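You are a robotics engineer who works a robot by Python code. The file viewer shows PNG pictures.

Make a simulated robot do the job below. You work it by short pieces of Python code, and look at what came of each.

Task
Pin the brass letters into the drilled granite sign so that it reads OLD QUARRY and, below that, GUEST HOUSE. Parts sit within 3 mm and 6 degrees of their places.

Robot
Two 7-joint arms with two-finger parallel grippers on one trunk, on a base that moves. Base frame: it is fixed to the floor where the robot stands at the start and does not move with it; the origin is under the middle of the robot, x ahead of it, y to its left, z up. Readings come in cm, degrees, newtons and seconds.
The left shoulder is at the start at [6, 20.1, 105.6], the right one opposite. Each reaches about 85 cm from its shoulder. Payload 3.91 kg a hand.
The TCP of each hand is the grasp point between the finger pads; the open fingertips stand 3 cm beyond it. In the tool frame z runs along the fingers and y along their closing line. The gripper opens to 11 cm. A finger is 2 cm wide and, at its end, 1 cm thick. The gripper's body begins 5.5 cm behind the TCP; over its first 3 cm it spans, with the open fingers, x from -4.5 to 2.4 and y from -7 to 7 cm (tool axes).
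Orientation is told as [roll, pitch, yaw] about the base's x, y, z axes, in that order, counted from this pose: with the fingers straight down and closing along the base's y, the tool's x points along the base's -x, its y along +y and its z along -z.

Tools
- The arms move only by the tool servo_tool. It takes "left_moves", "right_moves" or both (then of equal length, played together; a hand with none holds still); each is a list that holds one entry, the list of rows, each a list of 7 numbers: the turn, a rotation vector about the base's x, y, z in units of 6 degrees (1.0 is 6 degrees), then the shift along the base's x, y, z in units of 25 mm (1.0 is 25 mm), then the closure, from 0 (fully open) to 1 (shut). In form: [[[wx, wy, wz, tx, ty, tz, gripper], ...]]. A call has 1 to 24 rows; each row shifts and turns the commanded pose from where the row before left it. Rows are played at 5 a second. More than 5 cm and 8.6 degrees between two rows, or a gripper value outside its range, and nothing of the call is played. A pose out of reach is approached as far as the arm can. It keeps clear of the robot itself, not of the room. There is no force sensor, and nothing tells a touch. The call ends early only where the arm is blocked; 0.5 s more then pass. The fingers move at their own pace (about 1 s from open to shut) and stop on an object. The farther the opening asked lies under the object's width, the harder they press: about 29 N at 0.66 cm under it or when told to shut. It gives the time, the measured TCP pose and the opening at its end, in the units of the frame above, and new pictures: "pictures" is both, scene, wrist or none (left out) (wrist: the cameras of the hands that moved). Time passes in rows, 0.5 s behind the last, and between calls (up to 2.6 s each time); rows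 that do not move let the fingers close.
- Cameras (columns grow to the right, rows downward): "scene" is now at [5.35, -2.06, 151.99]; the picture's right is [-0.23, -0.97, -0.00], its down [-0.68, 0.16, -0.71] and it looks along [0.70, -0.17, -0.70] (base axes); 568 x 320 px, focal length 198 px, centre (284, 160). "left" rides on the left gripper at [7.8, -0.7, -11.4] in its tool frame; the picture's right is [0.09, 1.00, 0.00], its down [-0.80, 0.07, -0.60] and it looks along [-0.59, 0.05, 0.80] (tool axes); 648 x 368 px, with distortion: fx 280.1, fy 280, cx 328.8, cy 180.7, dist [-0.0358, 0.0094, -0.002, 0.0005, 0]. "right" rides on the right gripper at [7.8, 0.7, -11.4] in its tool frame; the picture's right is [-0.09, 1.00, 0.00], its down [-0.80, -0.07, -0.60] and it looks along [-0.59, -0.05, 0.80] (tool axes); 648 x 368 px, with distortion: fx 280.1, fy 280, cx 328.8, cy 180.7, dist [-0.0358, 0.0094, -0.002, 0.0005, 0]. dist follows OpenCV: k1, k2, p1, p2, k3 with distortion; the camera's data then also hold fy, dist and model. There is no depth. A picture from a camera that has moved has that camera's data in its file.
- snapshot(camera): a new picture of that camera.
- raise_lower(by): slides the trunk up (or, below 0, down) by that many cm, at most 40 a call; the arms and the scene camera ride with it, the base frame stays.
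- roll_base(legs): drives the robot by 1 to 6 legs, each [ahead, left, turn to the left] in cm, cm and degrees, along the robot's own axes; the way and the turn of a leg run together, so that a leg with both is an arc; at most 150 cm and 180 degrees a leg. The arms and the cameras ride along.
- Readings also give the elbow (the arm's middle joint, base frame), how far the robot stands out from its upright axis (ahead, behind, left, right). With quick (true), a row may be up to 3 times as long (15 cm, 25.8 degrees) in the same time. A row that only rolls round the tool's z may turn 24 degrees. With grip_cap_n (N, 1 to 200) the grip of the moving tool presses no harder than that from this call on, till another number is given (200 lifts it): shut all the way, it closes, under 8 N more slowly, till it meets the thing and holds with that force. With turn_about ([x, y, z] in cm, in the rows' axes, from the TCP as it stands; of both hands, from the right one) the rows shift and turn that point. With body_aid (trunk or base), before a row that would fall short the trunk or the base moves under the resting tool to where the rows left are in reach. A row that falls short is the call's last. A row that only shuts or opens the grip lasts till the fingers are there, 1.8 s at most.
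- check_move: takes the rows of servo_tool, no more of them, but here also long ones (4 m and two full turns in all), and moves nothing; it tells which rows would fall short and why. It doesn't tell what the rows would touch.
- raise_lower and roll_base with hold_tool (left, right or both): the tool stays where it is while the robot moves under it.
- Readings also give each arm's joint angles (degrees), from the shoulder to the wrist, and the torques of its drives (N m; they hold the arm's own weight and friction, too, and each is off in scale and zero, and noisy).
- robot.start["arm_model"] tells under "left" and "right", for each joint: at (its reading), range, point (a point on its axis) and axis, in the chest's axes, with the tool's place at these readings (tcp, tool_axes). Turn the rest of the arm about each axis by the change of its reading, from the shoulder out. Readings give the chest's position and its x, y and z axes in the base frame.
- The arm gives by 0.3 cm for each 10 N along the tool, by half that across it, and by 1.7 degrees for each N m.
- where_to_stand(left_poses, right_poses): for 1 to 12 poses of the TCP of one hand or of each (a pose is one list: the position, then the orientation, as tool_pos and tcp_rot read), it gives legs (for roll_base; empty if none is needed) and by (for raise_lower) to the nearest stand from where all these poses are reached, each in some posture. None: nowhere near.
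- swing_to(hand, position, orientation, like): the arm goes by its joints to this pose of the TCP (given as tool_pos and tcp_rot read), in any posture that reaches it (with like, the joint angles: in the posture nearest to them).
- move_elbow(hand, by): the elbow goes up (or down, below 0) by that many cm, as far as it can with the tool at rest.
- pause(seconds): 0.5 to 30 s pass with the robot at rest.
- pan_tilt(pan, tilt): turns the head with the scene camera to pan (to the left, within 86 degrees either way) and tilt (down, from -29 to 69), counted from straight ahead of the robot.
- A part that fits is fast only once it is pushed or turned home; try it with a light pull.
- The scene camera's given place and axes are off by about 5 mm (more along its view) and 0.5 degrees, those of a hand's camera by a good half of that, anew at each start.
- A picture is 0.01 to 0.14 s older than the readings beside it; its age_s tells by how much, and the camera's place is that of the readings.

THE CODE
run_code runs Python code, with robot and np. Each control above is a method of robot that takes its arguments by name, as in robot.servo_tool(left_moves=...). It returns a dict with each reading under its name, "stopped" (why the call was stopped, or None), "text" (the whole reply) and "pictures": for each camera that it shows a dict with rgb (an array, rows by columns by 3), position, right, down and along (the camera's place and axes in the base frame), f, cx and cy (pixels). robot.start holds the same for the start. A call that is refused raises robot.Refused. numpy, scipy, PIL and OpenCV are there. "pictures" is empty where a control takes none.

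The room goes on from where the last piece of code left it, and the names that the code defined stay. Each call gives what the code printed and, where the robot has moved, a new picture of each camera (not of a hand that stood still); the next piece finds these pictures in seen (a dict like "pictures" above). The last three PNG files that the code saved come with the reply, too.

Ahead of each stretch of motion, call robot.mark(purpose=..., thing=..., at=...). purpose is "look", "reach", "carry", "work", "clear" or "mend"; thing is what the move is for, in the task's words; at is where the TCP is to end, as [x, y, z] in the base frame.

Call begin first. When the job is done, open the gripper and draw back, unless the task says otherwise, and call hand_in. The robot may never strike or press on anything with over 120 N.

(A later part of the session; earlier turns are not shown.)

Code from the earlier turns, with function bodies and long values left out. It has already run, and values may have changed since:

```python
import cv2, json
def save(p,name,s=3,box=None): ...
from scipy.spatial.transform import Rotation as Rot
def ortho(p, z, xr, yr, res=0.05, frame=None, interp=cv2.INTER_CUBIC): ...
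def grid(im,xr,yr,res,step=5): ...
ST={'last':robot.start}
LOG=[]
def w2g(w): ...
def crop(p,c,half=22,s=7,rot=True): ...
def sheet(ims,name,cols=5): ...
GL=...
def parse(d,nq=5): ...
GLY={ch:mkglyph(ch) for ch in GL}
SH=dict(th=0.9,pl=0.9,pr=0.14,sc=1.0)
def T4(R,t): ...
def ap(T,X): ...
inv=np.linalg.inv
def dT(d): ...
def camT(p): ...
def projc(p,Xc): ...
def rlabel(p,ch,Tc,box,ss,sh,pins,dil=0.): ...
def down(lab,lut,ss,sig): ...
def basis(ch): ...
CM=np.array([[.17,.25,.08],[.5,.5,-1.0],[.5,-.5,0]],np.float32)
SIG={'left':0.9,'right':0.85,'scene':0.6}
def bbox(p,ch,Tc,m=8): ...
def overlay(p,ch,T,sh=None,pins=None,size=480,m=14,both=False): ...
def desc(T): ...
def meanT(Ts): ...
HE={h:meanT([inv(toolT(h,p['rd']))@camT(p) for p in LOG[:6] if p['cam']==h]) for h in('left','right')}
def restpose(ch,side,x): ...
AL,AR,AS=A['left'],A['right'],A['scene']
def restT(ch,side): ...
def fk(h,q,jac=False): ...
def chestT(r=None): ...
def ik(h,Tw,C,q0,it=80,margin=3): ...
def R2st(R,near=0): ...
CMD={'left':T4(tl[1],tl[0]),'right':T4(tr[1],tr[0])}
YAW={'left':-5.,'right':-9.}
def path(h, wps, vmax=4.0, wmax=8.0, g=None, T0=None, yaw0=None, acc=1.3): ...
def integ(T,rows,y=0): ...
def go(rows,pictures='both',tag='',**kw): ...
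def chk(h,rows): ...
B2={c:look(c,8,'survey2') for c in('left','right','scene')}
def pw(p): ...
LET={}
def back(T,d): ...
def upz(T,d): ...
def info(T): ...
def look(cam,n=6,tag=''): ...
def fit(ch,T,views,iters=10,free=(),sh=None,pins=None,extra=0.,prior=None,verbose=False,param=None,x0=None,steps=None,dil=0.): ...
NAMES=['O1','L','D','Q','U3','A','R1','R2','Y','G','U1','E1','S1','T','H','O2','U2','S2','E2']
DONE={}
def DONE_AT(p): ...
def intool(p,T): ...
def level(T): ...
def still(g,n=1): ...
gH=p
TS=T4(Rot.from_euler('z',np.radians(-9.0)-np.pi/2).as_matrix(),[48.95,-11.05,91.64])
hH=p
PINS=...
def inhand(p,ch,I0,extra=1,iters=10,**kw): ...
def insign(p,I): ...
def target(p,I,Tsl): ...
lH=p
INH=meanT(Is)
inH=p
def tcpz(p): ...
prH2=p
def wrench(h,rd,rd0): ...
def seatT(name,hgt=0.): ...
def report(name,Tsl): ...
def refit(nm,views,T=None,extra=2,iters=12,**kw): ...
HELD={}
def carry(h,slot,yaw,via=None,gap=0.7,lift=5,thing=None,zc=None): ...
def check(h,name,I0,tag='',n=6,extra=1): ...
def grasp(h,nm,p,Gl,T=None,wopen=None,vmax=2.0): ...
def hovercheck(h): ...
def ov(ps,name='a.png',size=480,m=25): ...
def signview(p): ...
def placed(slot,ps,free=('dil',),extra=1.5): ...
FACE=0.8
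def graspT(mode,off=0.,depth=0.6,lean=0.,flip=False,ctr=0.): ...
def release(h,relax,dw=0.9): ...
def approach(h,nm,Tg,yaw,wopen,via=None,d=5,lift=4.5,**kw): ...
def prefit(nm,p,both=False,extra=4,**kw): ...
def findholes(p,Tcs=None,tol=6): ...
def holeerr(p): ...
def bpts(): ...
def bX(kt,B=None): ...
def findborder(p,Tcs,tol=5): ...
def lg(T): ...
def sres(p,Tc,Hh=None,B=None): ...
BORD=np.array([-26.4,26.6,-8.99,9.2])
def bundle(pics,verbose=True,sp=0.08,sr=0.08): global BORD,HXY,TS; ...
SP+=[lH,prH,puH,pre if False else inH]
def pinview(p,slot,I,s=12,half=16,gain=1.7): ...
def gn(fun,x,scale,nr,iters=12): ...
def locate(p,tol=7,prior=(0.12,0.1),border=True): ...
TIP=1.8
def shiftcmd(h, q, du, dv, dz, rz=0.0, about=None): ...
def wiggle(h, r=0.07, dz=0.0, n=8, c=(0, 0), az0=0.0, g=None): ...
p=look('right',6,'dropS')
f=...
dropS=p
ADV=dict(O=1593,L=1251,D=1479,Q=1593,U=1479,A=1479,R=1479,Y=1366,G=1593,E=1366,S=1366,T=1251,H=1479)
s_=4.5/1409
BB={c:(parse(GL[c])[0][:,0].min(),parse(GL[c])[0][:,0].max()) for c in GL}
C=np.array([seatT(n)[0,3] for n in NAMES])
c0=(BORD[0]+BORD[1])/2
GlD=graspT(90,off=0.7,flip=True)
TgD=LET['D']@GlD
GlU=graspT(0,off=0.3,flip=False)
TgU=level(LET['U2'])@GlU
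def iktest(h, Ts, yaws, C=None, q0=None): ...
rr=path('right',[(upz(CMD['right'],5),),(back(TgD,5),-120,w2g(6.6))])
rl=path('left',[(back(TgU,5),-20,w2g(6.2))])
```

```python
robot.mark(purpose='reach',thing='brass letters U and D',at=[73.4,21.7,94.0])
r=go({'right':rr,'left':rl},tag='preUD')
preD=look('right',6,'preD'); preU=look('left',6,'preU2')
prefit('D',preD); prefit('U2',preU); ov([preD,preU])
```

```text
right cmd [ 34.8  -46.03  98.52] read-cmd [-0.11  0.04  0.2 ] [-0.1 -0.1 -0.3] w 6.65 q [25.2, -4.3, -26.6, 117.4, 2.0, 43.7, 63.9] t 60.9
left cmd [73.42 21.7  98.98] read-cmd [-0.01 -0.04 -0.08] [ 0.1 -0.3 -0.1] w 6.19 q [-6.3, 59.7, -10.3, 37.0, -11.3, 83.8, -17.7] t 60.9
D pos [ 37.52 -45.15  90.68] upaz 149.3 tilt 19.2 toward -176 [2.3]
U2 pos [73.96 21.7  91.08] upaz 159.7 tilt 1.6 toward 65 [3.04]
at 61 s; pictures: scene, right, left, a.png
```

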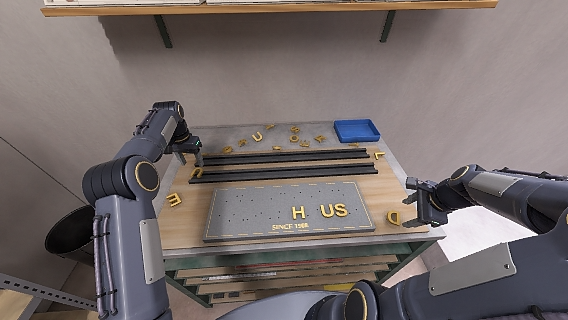

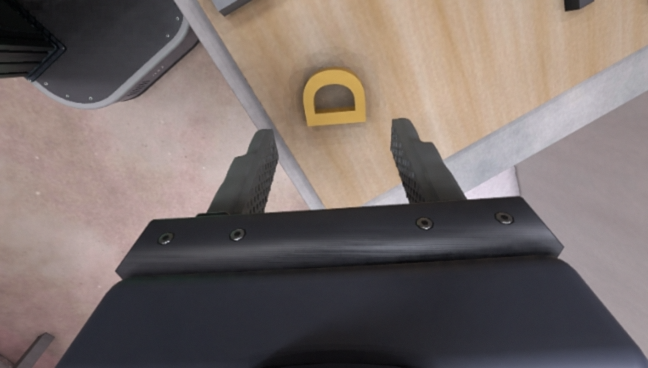

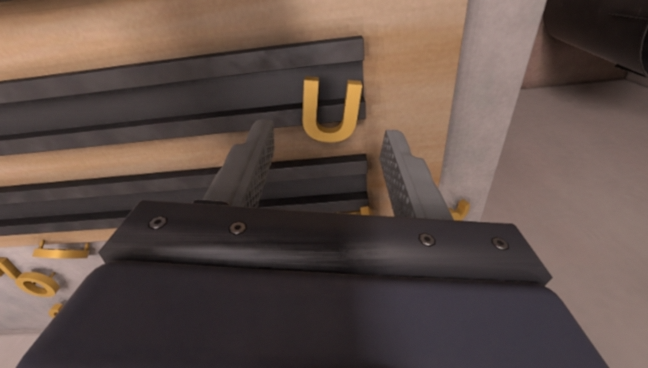

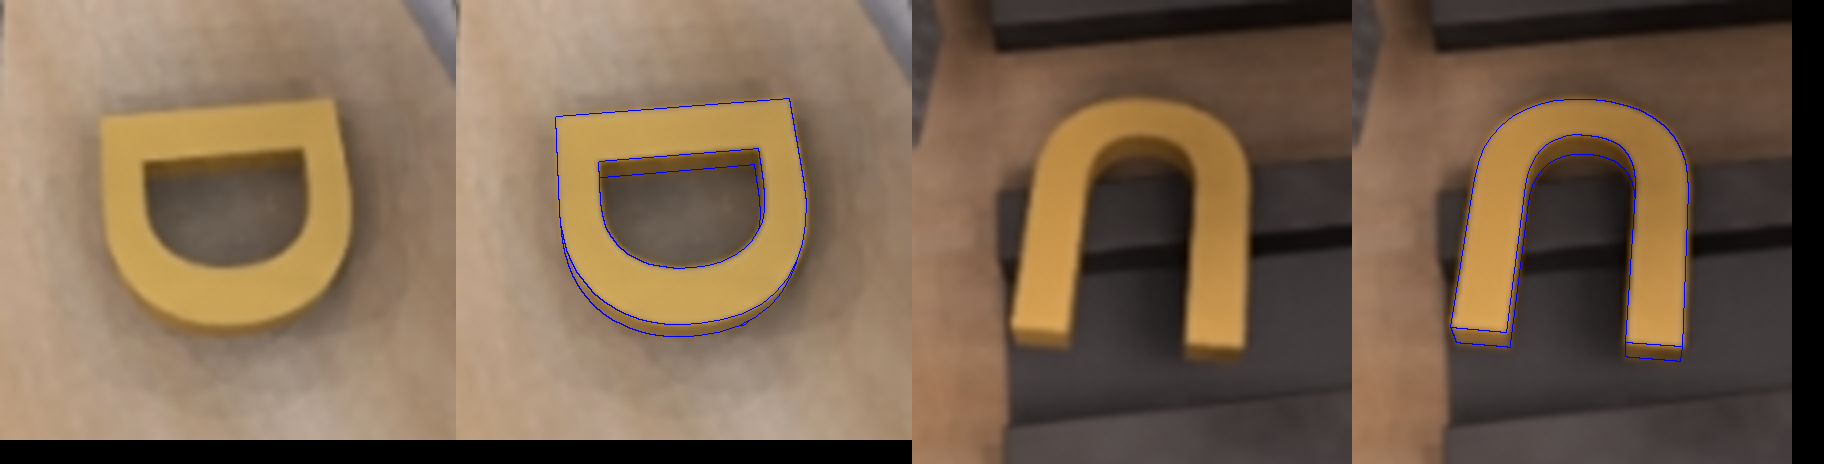

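```python
TIPZ=3.26
def lowest(ch,T):
    a=np.vstack(GLY[ch]); return min(ap(T,np.c_[a,np.full(len(a),-0.8)])[:,2].min(),ap(T,np.c_[PINS[ch],[-TIP]*2])[:,2].min()-0.03,ap(T,np.c_[a,np.zeros(len(a))])[:,2].min())
def tipclear(nm,Gl,w,T=None):
    T=LET[nm] if T is None else T
    P=np.array([[x,s*y,TIPZ] for x in(-1,1) for s in(-1,1) for y in(w/2,w/2+0.9)])
    return round(float(ap(T@Gl,P)[:,2].min()-lowest(nm[0],T)),2)
def touch(h,over=0.3,I=None,du=0,dv=0):
    H=HELD[h]; slot=H['slot']; q=H['p']; I=H['I'] if I is None else I
    off=T4(np.eye(3),[du,dv,0]); hg=insign(q,I)[2,3]-TIP
    Ta=target(q,I,off@seatT(slot,TIP-FACE+min(0.15,max(0.08,hg-0.05)))); Tb=target(q,I,off@seatT(slot,TIP-FACE-over)); H['Tseat']=target(q,I,off@seatT(slot,0))
    robot.mark(purpose='work',thing='brass letter '+slot[0],at=[float(x) for x in np.round(H['Tseat'][:3,3],1)])
    rows=path(h,[(Ta,)],vmax=0.3)+path(h,[(Tb,)],vmax=0.25,T0=Ta)
    r=go({h:rows},tag='touch'+slot); p=check(h,slot,I,'touch'+slot,extra=1); print('force',wrench(h,p['rd'],q['rd'])[0],'tcp',tcpz(p)); H['pp']=p
    return p
def press(h,over=0.5):
    H=HELD[h]; slot=H['slot']; p=H['pp']
    Tb=upz(H['Tseat'],-over); Tb[:2,3]=CMD[h][:2,3]
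    r=go({h:path(h,[(Tb,)],vmax=0.4)},tag='press'+slot); p=check(h,slot,H['I'],'press'+slot,extra=1.5); print('force',wrench(h,p['rd'],H['p']['rd'])[0],'tcp',tcpz(p)); H['pr']=p
    return p
g=grasp('left','U2',preU,GlU,T=level(LET['U2']),wopen=5.4)
q=carry('left','U1',-189,gap=0.35); ov([g,q])
```

```text
grasp [73.63 21.78 93.78] swing [-0.1  0.2] yaw -20.4
left cmd [73.63 21.78 93.78] read-cmd [-0.04 -0.05 -0.  ] [0.1 0.2 0.2] w 3.8 q [-4.6, 63.2, -10.1, 39.3, -11.3, 78.4, -18.0] t 63.4
in hand off plan [ 0.01  0.03 -0.02] [ 0.3  1.  -0.1] [5.17]
hover [49.04  6.1  96.31] swing [-0.9  0.5] yaw 171.0
26 every row is in reach
left cmd [49.04  6.1  96.31] read-cmd [-0.24  0.17  0.06] [0.1 0.2 0.1] w 3.8 q [-5.6, 34.7, 25.3, 104.3, -36.2, 59.8, -137.7] t 69.4
holes 9 0.409 | moved in hand [0.01 0.02 0.03] [-0.7 -0.9 -0.1] [5.74]
I [-0.25  0.01  2.67] [-0.4  0.  -0.2]
U1 tips-holes [[-0.09, -0.11, 0.34], [-0.09, -0.11, 0.43]] rot [-0.9 -0.9  0.1] above seat 1.386
sign pos [ 48.59 -10.83  91.43] upaz -9.1 tilt 0.1 toward -59
at 69 s; pictures: scene, left, a.png
```

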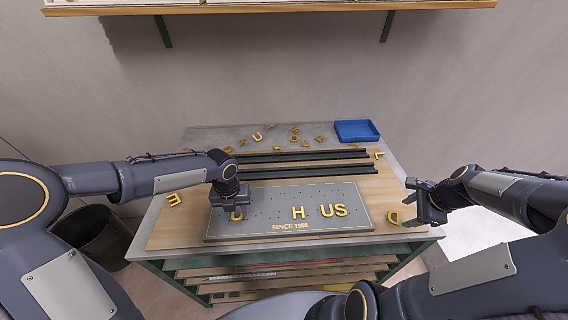

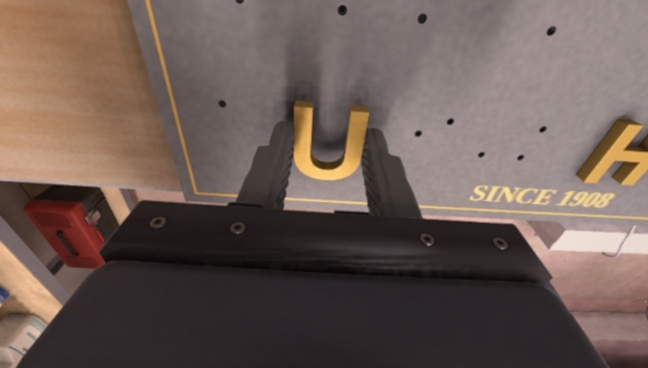

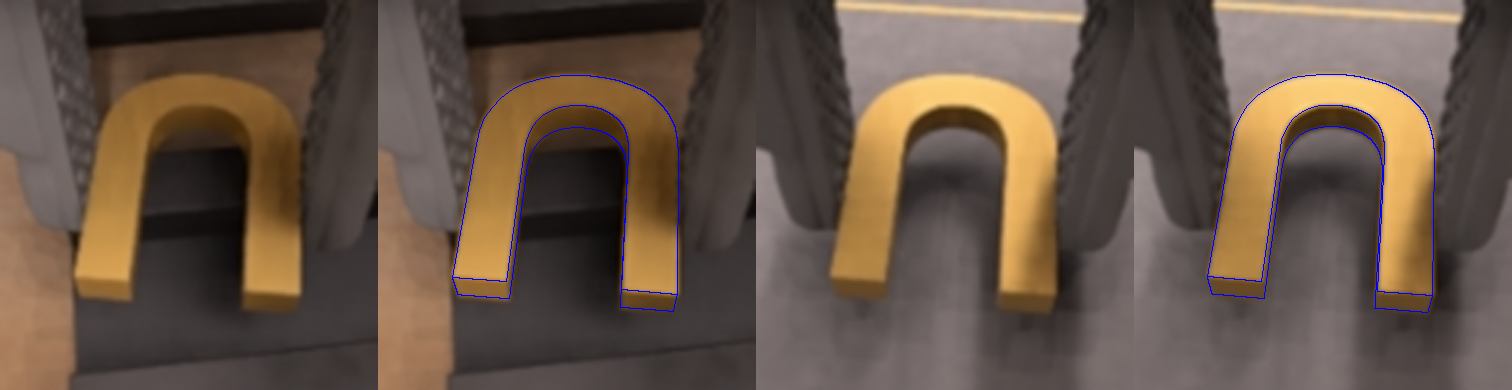

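```python
GAM=1.0; LOCAL=True
def nconv(V,w,scales=((1.2,1),(3,0.02),(9,0.0005))):
    num=0;den=0
    for s_,w_ in scales:
        num=num+w_*cv2.GaussianBlur(V*w[...,None],(0,0),s_); den=den+w_*cv2.GaussianBlur(w,(0,0),s_)
    return num/(den[...,None]+1e-9)
def fit(ch,T,views,iters=10,free=(),sh=None,pins=None,extra=0.,prior=None,verbose=False,param=None,x0=None,steps=None,dil=0.):
    sh=dict(sh or SH); pins=np.array(PINS[ch] if pins is None else pins,float); T=T.copy(); B=basis(ch)
    xs=None if x0 is None else np.array(x0,float)
    npz=6 if param is None else len(xs)
    def state(d):
        T_=T@dT(d[:6]) if param is None else param(xs+d[:npz]); s_=dict(sh); p_=pins.copy(); dl=dil
        for k,f in enumerate(free):
            v=d[npz+k]
            if f=='dil': dl=dil+v
            elif f in s_: s_[f]+=v
            elif f in('px','py'): p_[:,'xy'.index(f[1])]+=v
            else: p_[int(f[1]),'xy'.index(f[2])]+=v
        return T_,s_,p_,dl
    n=npz+len(free); pin0=pins.copy(); sh0=dict(sh)
    for it in range(iters):
        Hs=np.zeros((n,n)); gs=np.zeros(n); cost=[]; dbg=[]
        T0,s0,p0,d0=state(np.zeros(n))
        for p in views:
            Wc=inv(p.get('Tw',camT(p))); Tc=Wc@T0
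            ex=extra*max(0,1-it/max(1,iters-5)); sig=np.hypot(SIG[p['cam']],ex)
            box=bbox(p,ch,Tc,int(7+2.5*ex))
            if box[2]-box[0]<8 or box[3]-box[1]<8: continue
            ss=4 if box[2]-box[0]>60 else 6
            lum=np.asarray(p['rgb'],np.float32)[box[1]:box[3],box[0]:box[2]]; I=((np.clip(lum,0,255)/130)**GAM*130/GAM**.7).astype(np.float32)@CM.T
            if ex>0.2: I=cv2.GaussianBlur(I,(0,0),ex)
            lab=rlabel(p,ch,Tc,box,ss,s0,p0,d0); M=down(lab,B,ss,sig); al=M[...,:3].sum(2)
            ok=np.ones(al.shape,bool) if p.get('occ') is None else ~p['occ'][box[1]:box[3],box[0]:box[2]]
            gold=(lum[...,1]-lum[...,2])/(lum[...,1]+12)
            Bg=nconv(I,((al<0.02)&ok).astype(np.float32)*np.where(gold>0.36,0.01,1).astype(np.float32))
            yy,xx=np.mgrid[0:al.shape[0],0:al.shape[1]]; xx=2*xx/al.shape[1]-1; yy=2*yy/al.shape[0]-1
            Pb=np.stack([xx,yy,xx*xx-.2,yy*yy-.2,xx*yy,yy**3,xx**3],2); Ps=np.stack([xx,yy],2)
            Mx=np.concatenate([M,M[...,:1]*Pb,M[...,2:3]*Ps],2)
            sel=ok&(al>0.004); Am=Mx[sel].astype(float); Y=(I-(1-al)[...,None]*Bg)[sel]
            if sel.sum()<30: continue
            gm=sel&(gold>0.40); c0=np.zeros((16,3)); ct=np.percentile(I[gm],60,axis=0) if gm.sum()>10 else np.array([170,130,50])@CM.T
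            c0[0]=ct; c0[1:3]=0.7**GAM*ct
            w=np.ones(len(Am)); reg=np.diag([.1,3,.3,1,1,3,3,1,1,1,1,1,1,1,3,3])*(1+15*ex)
            for _ in range(2):
                C=c0+np.linalg.solve((Am*w[:,None]).T@Am+reg,(Am*w[:,None]).T@(Y-Am@c0)); r=Y-Am@C
                w=1/(1+(r*r).sum(1)/(12+12*ex)**2)
            lut=np.c_[B@C[:7],B[:,:3].sum(1),B[:,0],B[:,2]].astype(np.float32); Gt=Pb[sel]@C[7:14]; Gs=Ps[sel]@C[14:16]
            if LOCAL and ex<0.3:
                rr=np.zeros(I.shape,np.float32); rr[sel]=r
                wt=(sel&(M[...,0]>0.95)).astype(np.float32); ws=(sel&(M[...,2]>0.8)).astype(np.float32)
                dt_=nconv(rr,wt,((1.3,1),(3,0.03)))[sel] if wt.sum()>60 else 0*r
                ds_=(cv2.GaussianBlur(rr*ws[...,None],(0,0),3)/(cv2.GaussianBlur(ws,(0,0),3)[...,None]+0.02))[sel]
                Gt=Gt+dt_; Gs=Gs+ds_; r=r-Am[:,:1]*dt_-Am[:,2:3]*ds_; w=1/(1+(r*r).sum(1)/12**2)
            pxcm=p['f']/Tc[2,3]; h=(0.45+0.3*ex)/pxcm
            st=([h,h,h*1.5,h/1.5,h/1.5,h/2] if param is None else [h*s for s in steps])+[h/2 if f=='sc' else h*(.6 if f in('dil','pr') else 1) for f in free]
            # steps along the line of sight and across it, so that the weak depth is measured with a long step
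            Q=np.eye(n)
            if param is None:
                c=Tc[:3,:3].T@Tc[:3,3]; c/=np.linalg.norm(c); a=np.cross(c,[1,0.3,0.]); a/=np.linalg.norm(a); Q[:3,:3]=np.c_[a,np.cross(c,a),c]; st[2]=h*Tc[2,3]/2.5
            J=[]
            for k in range(n):
                o=[]
                for sg in(1,-1):
                    T_,s_,p_,dl=state(Q[:,k]*sg*st[k])
                    im=down(rlabel(p,ch,Wc@T_,box,ss,s_,p_,dl),lut,ss,sig)[sel]; o.append(im[:,:3]-im[:,3:4]*Bg[sel]+im[:,4:5]*Gt+im[:,5:6]*Gs)
                J.append(((o[0]-o[1])/(2*st[k])).ravel())
            J=np.array(J,float).T@Q.T; w3=np.repeat(w,3)*p.get('wt',1)
            Hs+=(J*w3[:,None]).T@J; gs+=(J*w3[:,None]).T@r.ravel()
            cost.append(float(np.sqrt((r*r).sum(1)).mean())); rr=np.zeros(I.shape,np.float32); rr[sel]=r; dbg.append(rr)
        Hs/=150.; gs/=150.
        Hr=Hs+np.eye(n)*1.0
        for k,f in enumerate(free):
            if f[0]=='p' or f=='th':
                e=(sh0[f]-sh[f]) if f in sh else (pin0-pins)[0 if len(f)==2 else int(f[1]),'xy'.index(f[-1])]
                Hr[npz+k,npz+k]+=100; gs[npz+k]+=100*e
        if prior is not None:
            Tp,sg=prior; e=lg(inv(T)@Tp); Wp=np.diag(1/np.array(sg,float)**2) if np.ndim(sg)==1 else sg
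            Hr[:6,:6]+=Wp; gs[:6]+=Wp@e
        d=np.linalg.solve(Hr+2e-5*np.diag(np.diag(Hr)),gs)*(1.15 if it<iters-2 else 0.7)
        T,sh,pins,dil=state(d)
        if param is not None: xs=xs+d[:npz]
        if verbose: print(it,np.round(cost,1),np.round(d,3))
    return dict(ch=ch,T=T,sh={k:round(float(v),4) for k,v in sh.items()},pins=pins,dil=dil,cost=np.round(cost,2),sd=np.sqrt(np.diag(inv(Hr))),x=xs,H=Hs,res=dbg)
qU=q; gU=g
Hser=[gH,hH,lH,inH,prH2]; Gh=graspT(0,depth=1.0)
for GAM,LOCAL in((1,False),(1,True),(1.6,True),(2.2,True)):
    for nm,ser,ch,I0,G_ in(('H',Hser,'H',INH,Gh),('U',[gU,qU],'U',HELD['left']['I'],GlU)):
        o=[]
        for p_ in ser:
            I,f=inhand(p_,ch,I0,extra=0,iters=8); o.append(np.r_[I[:3,3],np.degrees(lg(G_@I)[3:]),f['dil'],f['cost'][0],ap(I,np.r_[PINS[ch].mean(0),-1.8])[0]])
        print(GAM,LOCAL,nm,np.round(np.mean(o,0),3).tolist(),'sd',np.round(np.std(o,0),3).tolist())
```

```text
1 False H [0.077, -0.011, 2.175, 0.96, -1.08, -0.056, -0.007, 5.244, 0.107] sd [0.018, 0.002, 0.026, 0.16, 0.097, 0.052, 0.003, 0.161, 0.016]
1 False U [-0.257, 0.011, 2.662, 0.103, 0.151, -0.091, 0.01, 5.475, -0.254] sd [0.005, 0.002, 0.014, 0.582, 0.212, 0.042, 0.0, 0.225, 0.023]
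1 True H [0.04, -0.01, 2.246, 0.732, -0.701, -0.112, -0.005, 2.14, 0.063] sd [0.007, 0.003, 0.009, 0.103, 0.055, 0.054, 0.003, 0.171, 0.006]
1 True U [-0.254, 0.012, 2.655, 0.197, -0.151, 0.112, 0.009, 2.205, -0.248] sd [0.008, 0.008, 0.011, 0.171, 0.212, 0.133, 0.001, 0.055, 0.014]
1.6 True H [0.048, -0.009, 2.238, 0.719, -0.898, -0.055, -0.017, 2.304, 0.071] sd [0.008, 0.004, 0.013, 0.177, 0.161, 0.085, 0.003, 0.348, 0.007]
1.6 True U [-0.254, 0.01, 2.658, -0.06, 0.014, 0.088, -0.001, 2.22, -0.256] sd [0.002, 0.005, 0.001, 0.109, 0.101, 0.091, 0.002, 0.24, 0.006]
2.2 True H [0.055, -0.011, 2.226, 0.863, -0.771, -0.098, -0.025, 2.822, 0.082] sd [0.018, 0.005, 0.032, 0.259, 0.086, 0.093, 0.003, 0.492, 0.023]
2.2 True U [-0.251, 0.007, 2.646, 0.152, -0.254, 0.103, -0.006, 2.695, -0.246] sd [0.003, 0.005, 0.001, 0.096, 0.184, 0.061, 0.002, 0.555, 0.006]
at 69 s; pictures: none, as the robot has not moved
```

```python
GAM,LOCAL=1.3,True
H=HELD['left']; I1,_=inhand(gU,'U',H['I'],extra=0); I2,_=inhand(qU,'U',H['I'],extra=0); H['I']=meanT([I1,I2,I2]); report('U1',insign(qU,H['I']))
p=touch('left'); ov([p])
```

```text
U1 tips-holes [[-0.09, -0.1, 0.36], [-0.08, -0.08, 0.45]] rot [-0.4 -1.3  0.3] above seat 1.403
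left cmd [49.07  5.91 95.61] read-cmd [-0.17  0.14  0.06] [-0.2  0.1 -0. ] w 3.8 q [-6.6, 35.6, 24.6, 104.7, -37.9, 58.9, -136.4] t 71.4
holes 9 0.547 | moved in hand [-0.002 -0.007 -0.012] [-0.   0.1 -0.1] cost [2.12]
U1 tips-holes [[0.02, 0.03, -0.29], [0.02, 0.02, -0.27]] rot [ 0.2 -0.3 -0.1] above seat 0.720
U1 tips-holes [[0.02, 0.02, -0.29], [0.01, 0.01, -0.29]] rot [ 0.1 -0.2 -0.2] above seat 0.709
force [-2.6  2.9  0.4] tcp [-16.831  -2.635   4.17 ]
at 71 s; pictures: scene, left, a.png
```

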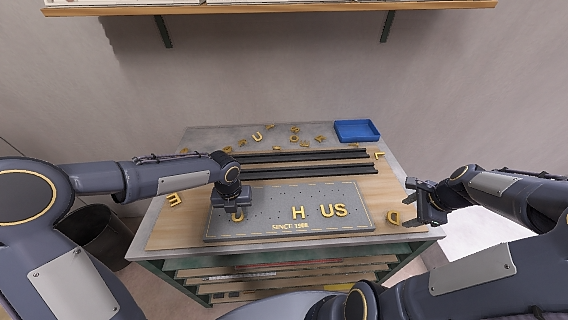

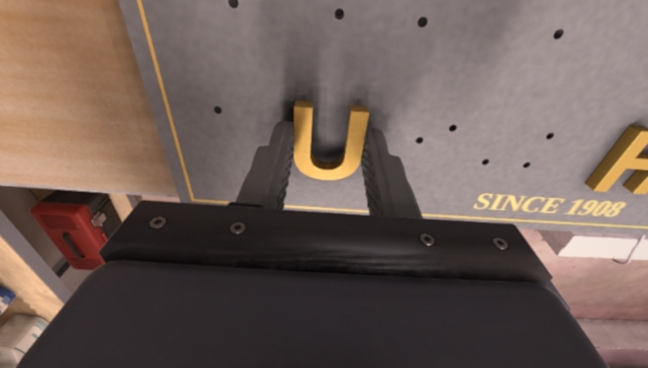

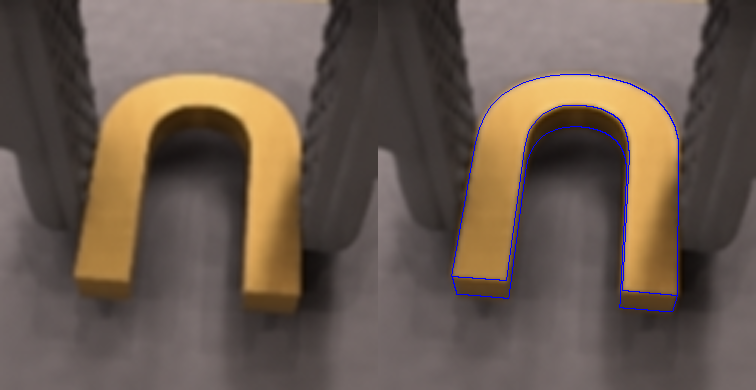

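```python
p=press('left',0.7)
Tp=upz(CMD['left'],0.7+0.15)
r=go({'left':path('left',[(Tp,)],vmax=0.4)},tag='pullU'); p2=check('left','U1',H['I']); print(tcpz(p2),wrench('left',p2['rd'],qU['rd'])[0])
```

```text
left cmd [49.07  5.91 94.21] read-cmd [-0.16  0.22  0.87] [-0.2  0.1  0.1] w 3.8 q [-6.6, 36.5, 24.2, 104.8, -38.6, 58.0, -136.0] t 72.9
holes 9 0.638 | moved in hand [-0.004 -0.003 -0.001] [ 0.1 -0.  -0.1] cost [2.27]
U1 tips-holes [[0.04, 0.04, -0.94], [0.04, 0.03, -0.93]] rot [ 0.2 -0.3 -0.1] above seat 0.066
U1 tips-holes [[0.04, 0.04, -0.94], [0.04, 0.03, -0.93]] rot [ 0.3 -0.3 -0.1] above seat 0.065
force [-7.8  6.9 21.1] tcp [-16.809  -2.619   3.516]
left cmd [49.07  5.91 95.06] read-cmd [-0.15  0.22  0.03] [-0.1  0.2  0.1] w 3.8 q [-6.6, 36.3, 24.2, 104.9, -38.5, 58.1, -136.0] t 74.0
holes 9 0.671 | moved in hand [-0.004  0.001  0.002] [ 0.   0.  -0.1] cost [2.2]
U1 tips-holes [[0.04, 0.04, -0.94], [0.04, 0.03, -0.92]] rot [ 0.1 -0.3 -0.1] above seat 0.070
U1 tips-holes [[0.03, 0.04, -0.93], [0.03, 0.03, -0.92]] rot [ 0.1 -0.2 -0.1] above seat 0.072
[-16.809  -2.612   3.52 ] [-2.8  3.   0. ]
at 74 s; pictures: scene, left
```

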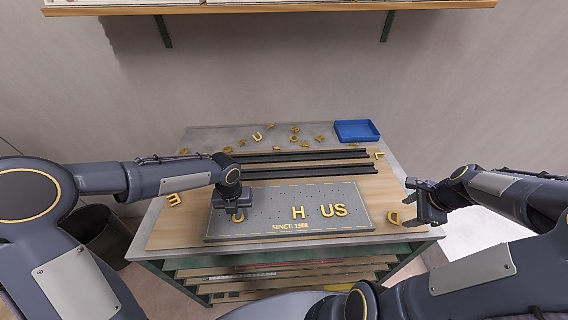

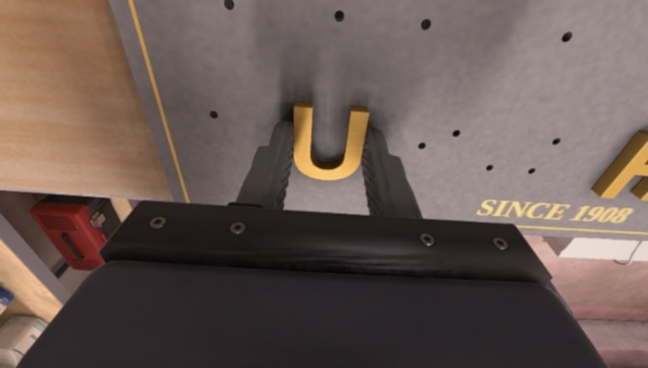

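```python
r=go({'left':path('left',[(upz(CMD['left'],0.16),)],vmax=0.4)},tag='pullU'); p2=check('left','U1',H['I']); print(tcpz(p2),wrench('left',p2['rd'],qU['rd'])[0])
```

```text
left cmd [49.07  5.91 95.22] read-cmd [-0.28  0.23 -0.08] [-0.1  0.3  0.2] w 3.8 q [-6.7, 36.3, 24.3, 104.7, -38.3, 58.5, -136.0] t 75.3
holes 9 0.613 | moved in hand [-0.005 -0.001  0.001] [ 0.1 -0.1 -0.1] cost [2.19]
U1 tips-holes [[0.04, 0.04, -0.73], [0.04, 0.03, -0.72]] rot [-0.  -0.2 -0. ] above seat 0.275
U1 tips-holes [[0.04, 0.04, -0.73], [0.04, 0.03, -0.72]] rot [ 0.1 -0.3 -0.1] above seat 0.276
[-16.801  -2.607   3.724] [-4.5  4.2  1. ]
at 75 s; pictures: scene
```

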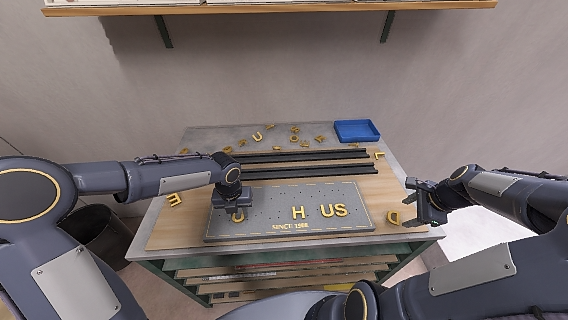

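```python
T1=CMD['left'].copy()
Tu=shiftcmd('left',p2,-0.02,-0.02,0.85); Td=shiftcmd('left',p2,-0.02,-0.02,0.42)
r=go({'left':path('left',[(Tu,)],vmax=0.5)+path('left',[(Td,)],vmax=0.25,T0=Tu)},tag='touchU'); p=check('left','U1',H['I'])
if insign(p,H['I'])[2,3]-TIP<-0.17:
    H['pp']=p; p=press('left',0.9)
    for s_l in ('H',): placed(s_l,[p],free=('dil','th'))
placed('S2',[dropS],free=('dil','th')); placed('U2',[dropS],free=('dil','th'));
```

```text
left cmd [49.05  5.93 95.64] read-cmd [-0.22  0.11  0.09] [-0.1  0.2  0.2] w 3.8 q [-6.6, 35.7, 24.6, 104.5, -37.9, 59.1, -136.3] t 77.1
holes 9 0.571 | moved in hand [-0.002 -0.003 -0.006] [-0.   0.1 -0.1] cost [2.33]
U1 tips-holes [[0.04, 0.04, -0.27], [0.04, 0.04, -0.26]] rot [ 0.  -0.2 -0. ] above seat 0.731
U1 tips-holes [[0.04, 0.04, -0.28], [0.03, 0.03, -0.27]] rot [ 0.  -0.1 -0.1] above seat 0.726
left cmd [49.05  5.93 94.01] read-cmd [-0.13  0.08  0.84] [-0.  -0.   0.1] w 3.84 q [-6.7, 36.6, 24.2, 104.7, -38.8, 58.1, -135.8] t 78.7
holes 9 0.658 | moved in hand [-0.007  0.005  0.018] [ 0.2 -0.4 -0. ] cost [2.37]
U1 tips-holes [[0.04, 0.04, -0.94], [0.04, 0.03, -0.94]] rot [ 0.2 -0.1 -0. ] above seat 0.058
U1 tips-holes [[0.04, 0.05, -0.93], [0.05, 0.04, -0.92]] rot [ 0.4 -0.5 -0.1] above seat 0.076
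force [-5.6 10.3 27.3] tcp [-16.798  -2.622   3.508]
placed H [ 0.223 -0.057 -0.077] [ 0.3 -0.5  0.6] [2.88] 0.8438
placed S2 [-0.008  0.     0.073] [ 0.  -0.2 -0.3] [1.77] 0.8565
placed U2 [0.058 0.037 0.054] [-0.2 -0.4 -0. ] [1.61] 0.8774
at 79 s; pictures: scene
```

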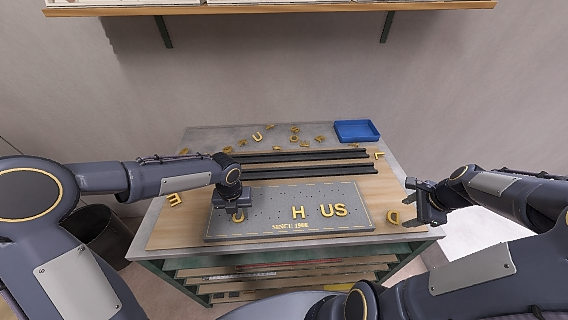

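```python
SH.update(th=0.85,pl=1.02); FACE=0.86; TIP=1.87
def restfit(nm,views,side=None,T=None,extra=1.5,iters=10):
    ch=nm[0]; T=LET[nm] if T is None else T; best=None
    for sd_ in ((1,-1,2) if side is None else (side,)):
        M=T@inv(restT(ch,sd_)); yaw=np.arctan2(M[1,0],M[0,0]); a=np.degrees(np.arccos(np.clip(M[2,2],-1,1)))
        if best is None or a<best[0]: best=(a,sd_,np.r_[T[:3,3]-[0,0,restT(ch,sd_)[2,3]],yaw])
    a,sd_,x=best; f=fit(ch,T,views,iters,extra=extra,free=('dil',),param=lambda y:restpose(ch,sd_,y),x0=x,steps=[1,1,2,.5])
    print(nm,'rest side',sd_,'off %.1f'%a,desc(f['T']),'floor %.2f'%f['x'][2],f['cost']); return f
release('left',0.8)
f=restfit('E1',[AL]); LET['E1']=f['T']
GlE=graspT(90,off=0.1,flip=False,depth=0.62); Tg=LET['E1']@GlE; print(info(Tg),tipclear('E1',GlE,5.3))
if R2st(Tg[:3,:3])[1]>0: GlE=graspT(90,off=0.1,flip=True,depth=0.62); Tg=LET['E1']@GlE; print(info(Tg))
pre=approach('left','E1',Tg,-64,6.2); f=prefit('E1',pre); f2=restfit('E1',[pre]); ov([pre])
bundle(SP+[p],False)
```

```text
left cmd [49.05  5.93 94.81] read-cmd [-0.21  0.03 -0.02] [-0.  -0.   0.2] w 4.75 q [-6.7, 36.7, 24.0, 105.0, -38.9, 57.9, -135.6] t 80.4
E1 rest side 1 off 1.3 pos [62.24 29.45 90.25] upaz -154.0 tilt 18.6 toward -129 floor 88.56 [2.65]
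[61.76 28.71 92.74] swing [ 14.5 -11.7] yaw 117.2 -0.09
[61.76 28.71 92.74] swing [ 14.5 -11.7] yaw -62.8
20 every row is in reach
left cmd [60.76 27.47 97.48] read-cmd [-0.21  0.01  0.09] [0.1 0.1 0.1] w 6.26 q [-8.4, 31.5, -8.5, 92.8, -40.0, 51.0, -38.8] t 84.7
E1 pos [61.99 29.18 90.47] upaz -153.8 tilt 17.1 toward -130 [1.95]
E1 rest side 1 off 1.5 pos [61.98 29.17 90.5 ] upaz -153.8 tilt 18.6 toward -129 floor 88.80 [2.2]
pos [ 48.88 -10.97  91.44] upaz -9.0 tilt 0.0 toward -37 scale 0.0001 [-26.358  26.589  -8.99    9.19 ] [-0.   -0.    0.01  0.   -0.    0.    0.    0.    0.   -0.   -0.   -0.
 -0.   -0.   -0.   -0.    0.    0.    0.    0.   -0.  ] {'left': (array([0.06, 0.13, 0.14]), array([-0.28, -0.27, -0.02])), 'right': (array([-0.22,  0.05,  0.01]), array([-0.11, -0.06, -0.18]))} sd [0.122 0.065 0.053 0.043 0.049 0.046]
at 85 s; pictures: scene, left, a.png
```

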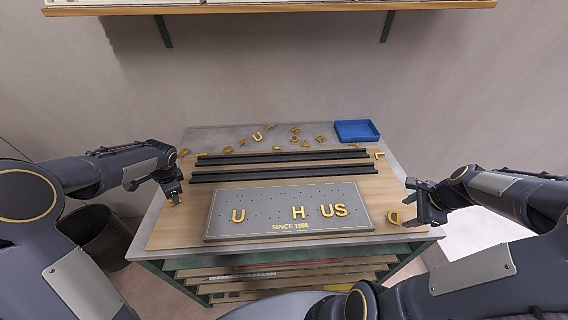

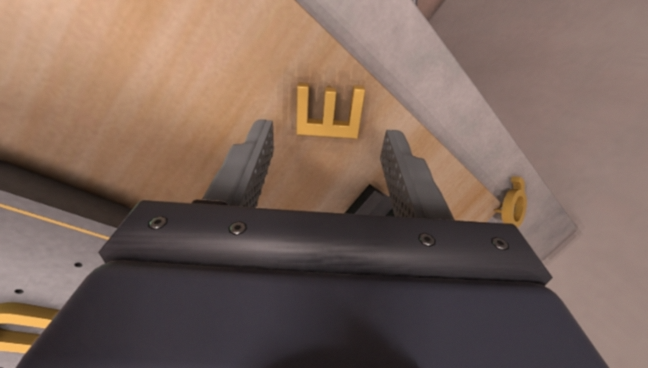

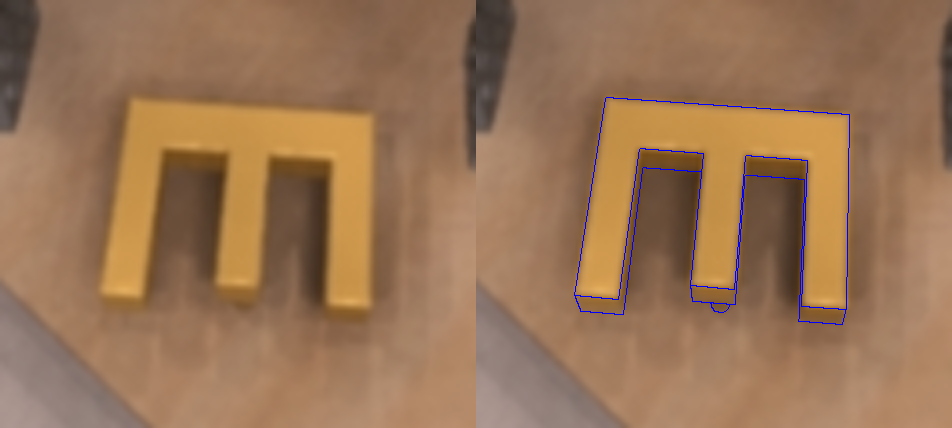

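```python
def bestpose(nm,p,side=None):
    f=prefit(nm,p,extra=1); f2=restfit(nm,[p],side=side,extra=0.5)
    a=np.degrees(np.linalg.norm(lg(inv(f['T'])@f2['T'])[3:]))
    LET[nm]=meanT([f['T'],f2['T']]) if a<3.5 else f['T']; return LET[nm]
bestpose('E1',pre)
GlE=graspT(90,off=0.0,flip=True,depth=0.6); print(tipclear('E1',GlE,5.2))
g=grasp('left','E1',pre,GlE,wopen=5.2)
q=carry('left','E1',81,gap=0.35); ov([g,q])
```

```text
E1 pos [61.98 29.18 90.49] upaz -153.7 tilt 17.1 toward -131 [1.99]
E1 rest side 1 off 1.7 pos [61.97 29.18 90.51] upaz -153.6 tilt 18.6 toward -128 floor 88.81 [2.22]
0.02
grasp [61.75 28.56 93.13] swing [ 13.5 -11.6] yaw -62.8
left cmd [61.75 28.56 93.13] read-cmd [-0.18  0.15  0.03] [0.  0.1 0.2] w 4.41 q [-4.9, 36.4, -9.1, 92.2, -40.3, 44.9, -39.0] t 87.0
in hand off plan [-0.07 -0.   -0.01] [ 0.4  0.3 -0.2] [1.97]
hover [47.97  1.62 96.34] swing [-0.2  0.5] yaw 81.2
23 every row is in reach
left cmd [47.97  1.62 96.34] read-cmd [-0.12  0.1   0.04] [ 0.2 -0.  -0.1] w 4.41 q [-52.0, 39.0, -28.5, 102.0, 0.1, 52.6, 108.7] t 92.1
holes 6 0.34 | moved in hand [ 0.   -0.    0.05] [ 0.1 -1.1 -0.1] [2.26]
I [-0.07  0.01  2.62] [ 0.6 -0.8 -0.3]
E1 tips-holes [[0.01, -0.21, 0.37], [0.02, -0.22, 0.41]] rot [ 0.1 -0.9 -0.2] above seat 1.405
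sign pos [ 48.98 -10.68  91.37] upaz -9.0 tilt 0.0 toward 44
at 92 s; pictures: scene, left, a.png
```

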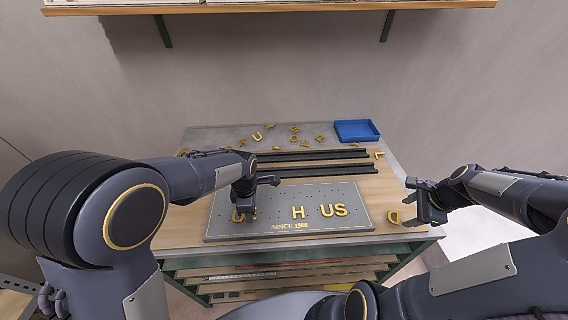

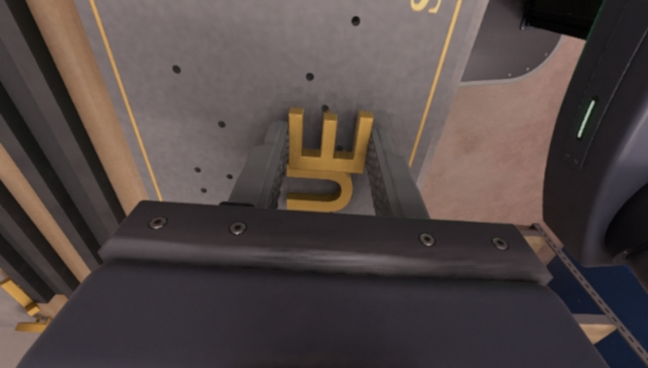

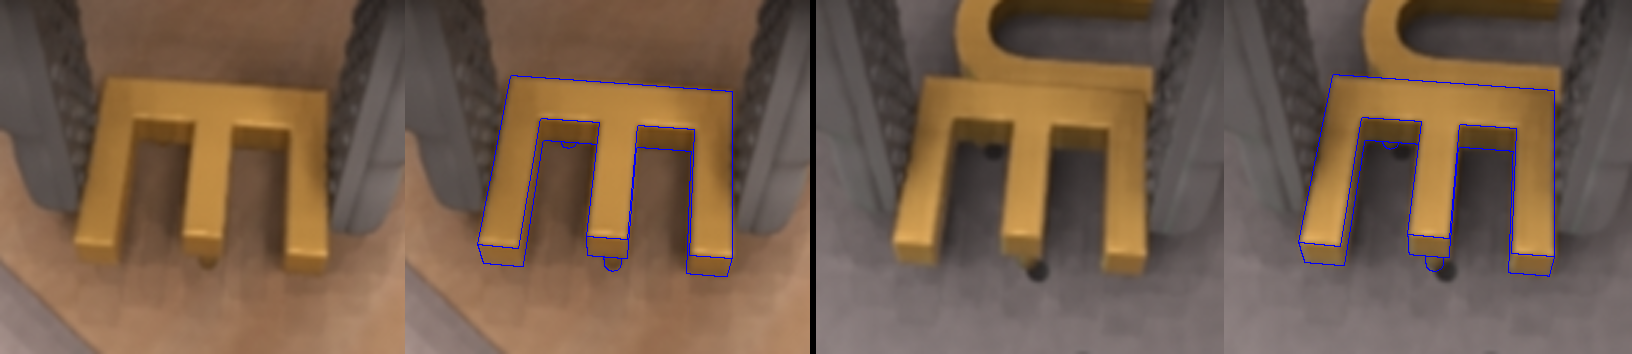

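```python
def silh(p,ch,Tc,sh=None):
    h,w=p['rgb'].shape[:2]; X=ap(Tc,np.c_[GLY[ch][0],np.zeros(len(GLY[ch][0]))])
    if X[:,2].min()<2 or (np.hypot(X[:,0],X[:,1])/X[:,2]).max()>1.9: return np.zeros((h,w),np.uint8)
    return (rlabel(p,ch,Tc,[0,0,w,h],1,sh or SH,PINS[ch])>0).astype(np.uint8)
K_=lambda r: cv2.getStructuringElement(cv2.MORPH_ELLIPSE,(2*r+1,2*r+1))
def inhand(p,ch,I0,extra=1,iters=10,**kw):
    v=p
    if 'Tcs' in p and DONE_AT(p):
        m=np.zeros(p['occ'].shape,np.uint8)
        for n in DONE_AT(p): m|=silh(p,n[0],p['Tcs']@seatT(n),dict(SH,pl=0.01))
        own=silh(p,ch,inv(HE[p['cam']])@I0)
        v=dict(p,occ=p['occ']|((cv2.dilate(m,K_(3))>0)&~(cv2.erode(own,K_(3))>0)))
    f=fit(ch,p['Tw']@inv(HE[p['cam']])@I0,[v],iters,extra=extra,free=('dil',),**kw)
    return intool(p,f['T']),f
def isin(h,p): 
    H=HELD[h]; tips=ap(insign(p,p['I']),np.c_[PINS[H['slot'][0]],[-TIP]*2]); return tips[:,2].max()<-0.17
def finish(h,over=0.5,dw=0.8):
    H=HELD[h]; p=touch(h,0.32)
    if not isin(h,p): print('NOT IN'); sheet(pinview(p,H['slot'],p['I']),'b.png',4); return False
    p=press(h,over)
    if insign(p,p['I'])[2,3]-FACE>0.13: print('NOT HOME'); return False
    release(h,over+0.02,dw); return True
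H=HELD['left']; I,f=inhand(q,'E',H['I'],extra=0); print(np.round(I[:3,3],3),np.round(np.degrees(lg(H['Gl']@I)[3:]),2),'| grasp',np.round(H['Is'][0][:3,3],3),np.round(np.degrees(lg(H['Gl']@H['Is'][0])[3:]),2))
H['I']=meanT([I,H['Is'][0]]); report('E1',insign(q,H['I']))
ok=finish('left')
```

```text
[-0.084  0.009  2.657] [ 0.26 -0.62 -0.2 ] | grasp [-0.072  0.004  2.673] [ 0.45  0.31 -0.2 ]
E1 tips-holes [[-0.01, -0.22, 0.35], [-0.01, -0.22, 0.36]] rot [-0.1 -0.3 -0.1] above seat 1.364
left cmd [48.17  1.55 95.67] read-cmd [-0.12  0.17  0.03] [ 0.   0.1 -0.3] w 4.41 q [-51.6, 40.0, -28.3, 101.8, 0.3, 51.8, 108.5] t 93.7
holes 5 0.395 | moved in hand [ 0.009 -0.002  0.035] [-0.2 -0.6  0. ] cost [2.24]
E1 tips-holes [[0.02, 0.04, -0.33], [0.03, 0.03, -0.33]] rot [-0.1 -0.2 -0.2] above seat 0.681
E1 tips-holes [[0.05, 0.03, -0.31], [0.06, 0.03, -0.28]] rot [-0.3 -0.8 -0.2] above seat 0.716
force [ 3.5 -0.9 -0.5] tcp [-12.25   -2.827   4.206]
left cmd [48.17  1.55 94.48] read-cmd [-0.08  0.11  0.56] [ 0.3 -0.2 -0.2] w 4.41 q [-51.4, 41.0, -28.3, 102.1, 0.3, 50.4, 108.6] t 95.1
holes 5 0.374 | moved in hand [ 0.002 -0.003  0.027] [ 0.2 -0.3 -0.1] cost [1.98]
E1 tips-holes [[0.02, 0.06, -1.03], [0.03, 0.06, -1.03]] rot [ 0.1  0.2 -0.1] above seat -0.017
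E1 tips-holes [[0.03, 0.07, -1.01], [0.04, 0.06, -1.0]] rot [ 0.4 -0.1 -0.3] above seat 0.010
force [-2.5  2.6 16.3] tcp [-12.222  -2.828   3.508]
left cmd [48.17  1.55 95.  ] read-cmd [-0.14  0.26  0.15] [ 0.2  0.  -0.3] w 5.22 q [-51.4, 40.7, -28.3, 102.2, 0.4, 50.6, 108.4] t 97.1
at 97 s; pictures: scene, left
```

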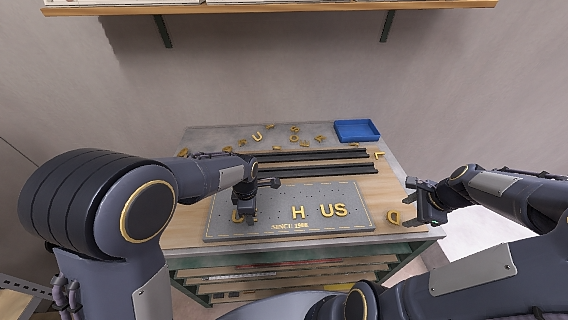

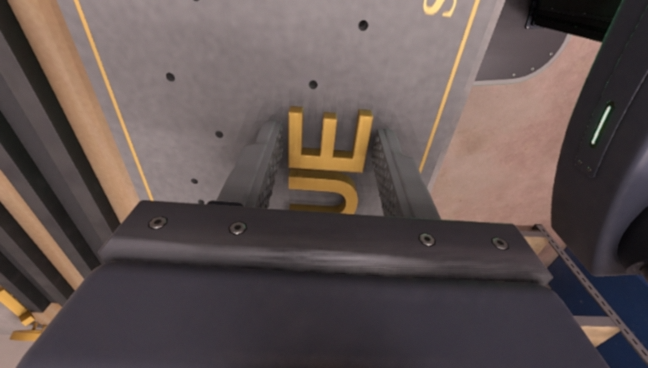

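```python
qE=q
ims=[]
for z in (20,26,32):
    row=[]
    for p_ in (preD,dropS,qE,pw(AS)):
        im=ortho(pw(p_),z,(-10,55),(-50,45),0.2); row.append(grid(im,(-10,55),(-50,45),0.2,10))
    ims+=row
sheet(ims,'a.png',4)
save(preD,'b.png',4,(0,0,260,160))
```

```text
at 97 s; pictures: a.png, b.png
```

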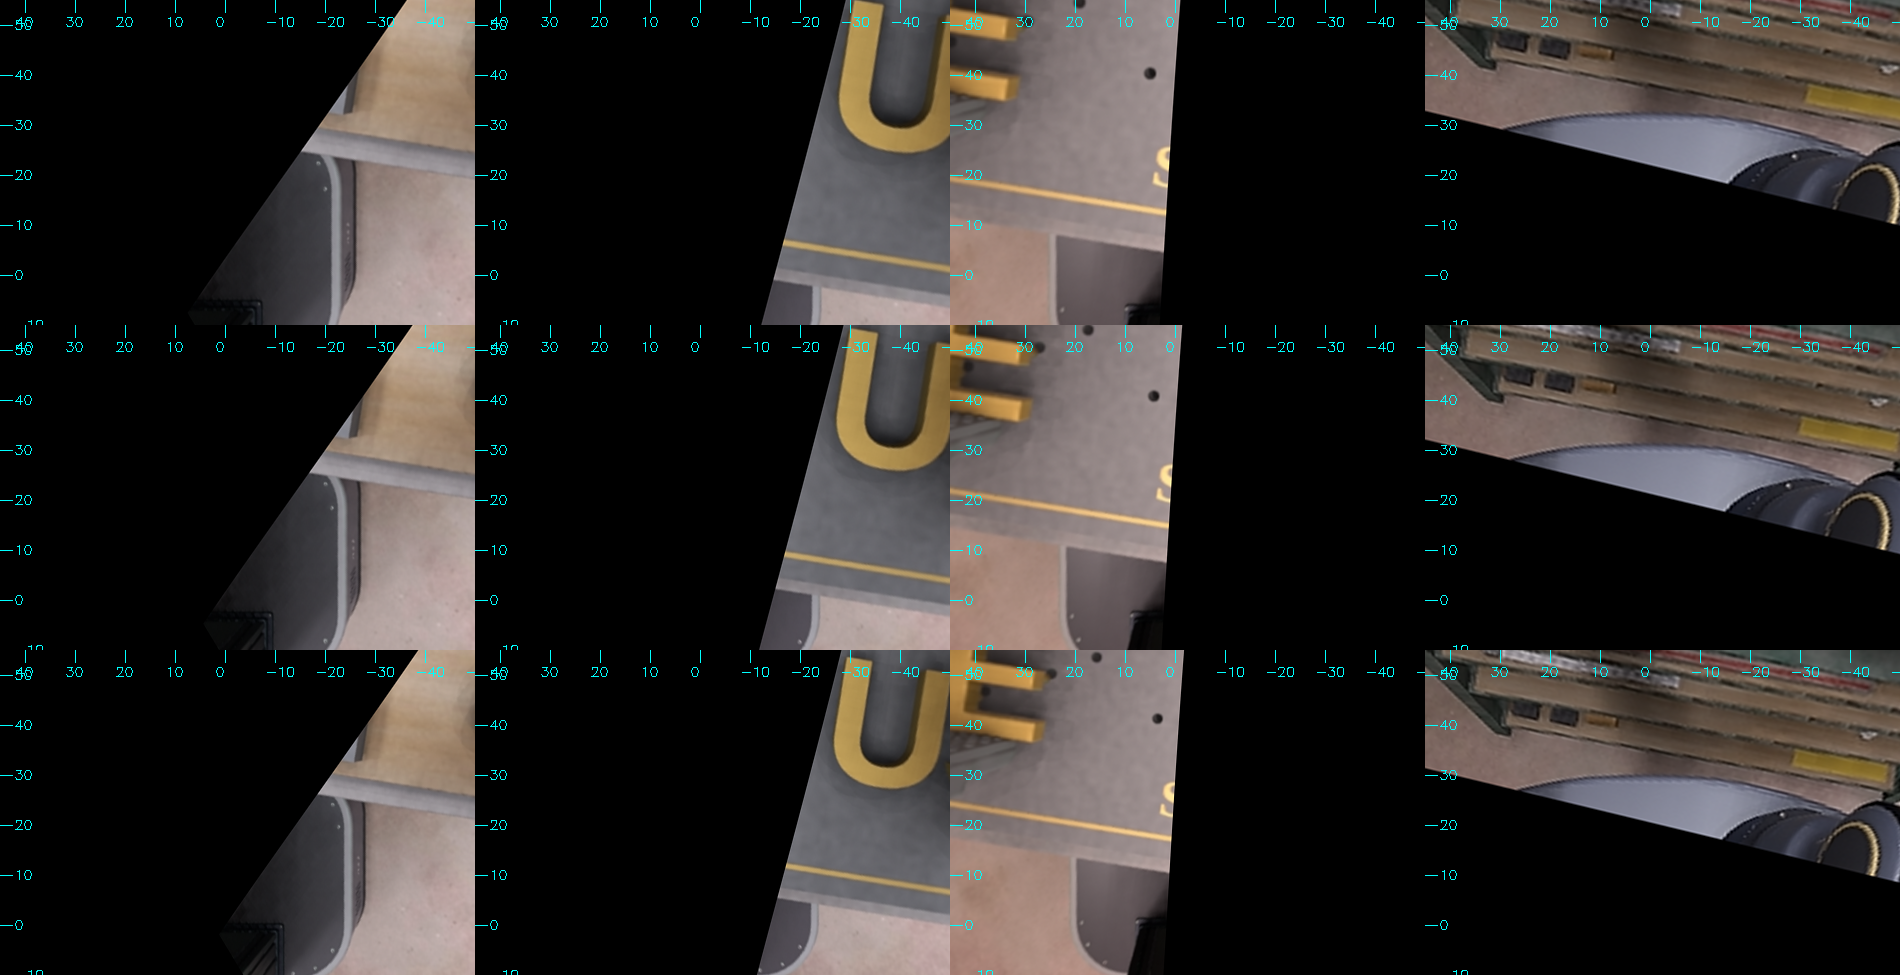

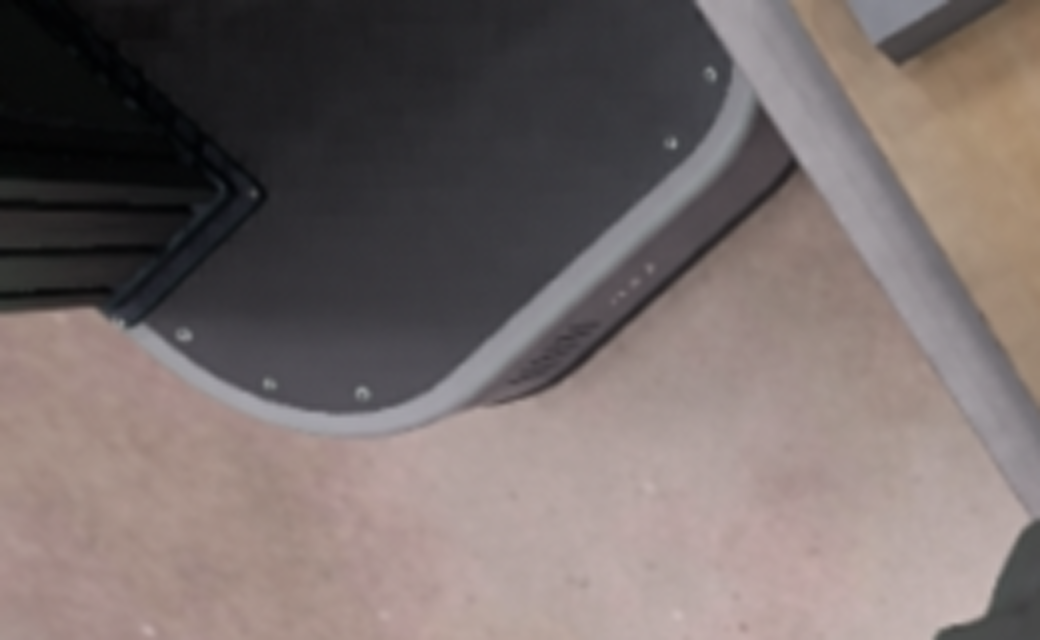

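```python
def viewsof(pos,maxd=50,minid=0,maxn=6):
    out=[]; seen_=set()
    for p in LOG:
        if p['cam']=='scene' or 'std' not in p or p['id']<minid: continue
        Xc=ap(inv(p['Tw']),[pos]); d=np.linalg.norm(Xc)
        if Xc[0,2]<3 or d>maxd or np.hypot(*Xc[0,:2])>1.35*Xc[0,2]: continue
        u,v=projc(p,Xc)[0].round().astype(int)
        if u<8 or v<8 or u>640 or v>360 or p['occ'][max(0,v-8):v+9,max(0,u-8):u+9].mean()>0.3: continue
        key=(p['cam'],)+tuple(np.round(p['Tw'][:3,3]/3))
        if key in seen_: continue
        seen_.add(key); out.append((d,p))
    return [p for d,p in sorted(out,key=lambda a:a[0])][:maxn]
POS=dict(G=(84,-14,89.3),Y=(100,-13,89.5),A=(77,-51,89.5),Q=(89,30,89.5),T=(86,21,89.8),O2=(87,9.7,89.7),R2=(90.7,2.2,89.7),U3=(92.8,-5.5,89.6),S2=(95.5,-25.9,89.6),O1=(87.5,-23.4,89.8),E2=(83.8,-27.8,88.5),R1=(85,-36.3,89.7))
ims=[]
for nm in ('G','Y','A','Q','T'):
    vs=viewsof(POS[nm],55); print(nm,[(p['id'],p['tag']) for p in vs])
    row=[crop(p,projc(p,ap(inv(p['Tw']),[POS[nm]]))[0],31,5) for p in vs]; row+=[np.zeros((310,310,3),np.uint8)]*(6-len(row)); ims+=row
sheet(ims,'a.png',6)
```

```text
G [(18, 'graspH'), (15, 'preH'), (46, 'preU1'), (90, 'graspU2'), (87, 'preU2'), (11, 'survey2')]
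Y [(18, 'graspH'), (15, 'preH')]
A [(11, 'survey2'), (7, 'survey1')]
Q [(117, 'graspE1'), (114, 'preE1'), (10, 'survey2')]
T [(10, 'survey2'), (6, 'survey1'), (126, 'pressE1'), (120, 'hoverE1')]
at 97 s; pictures: a.png
```

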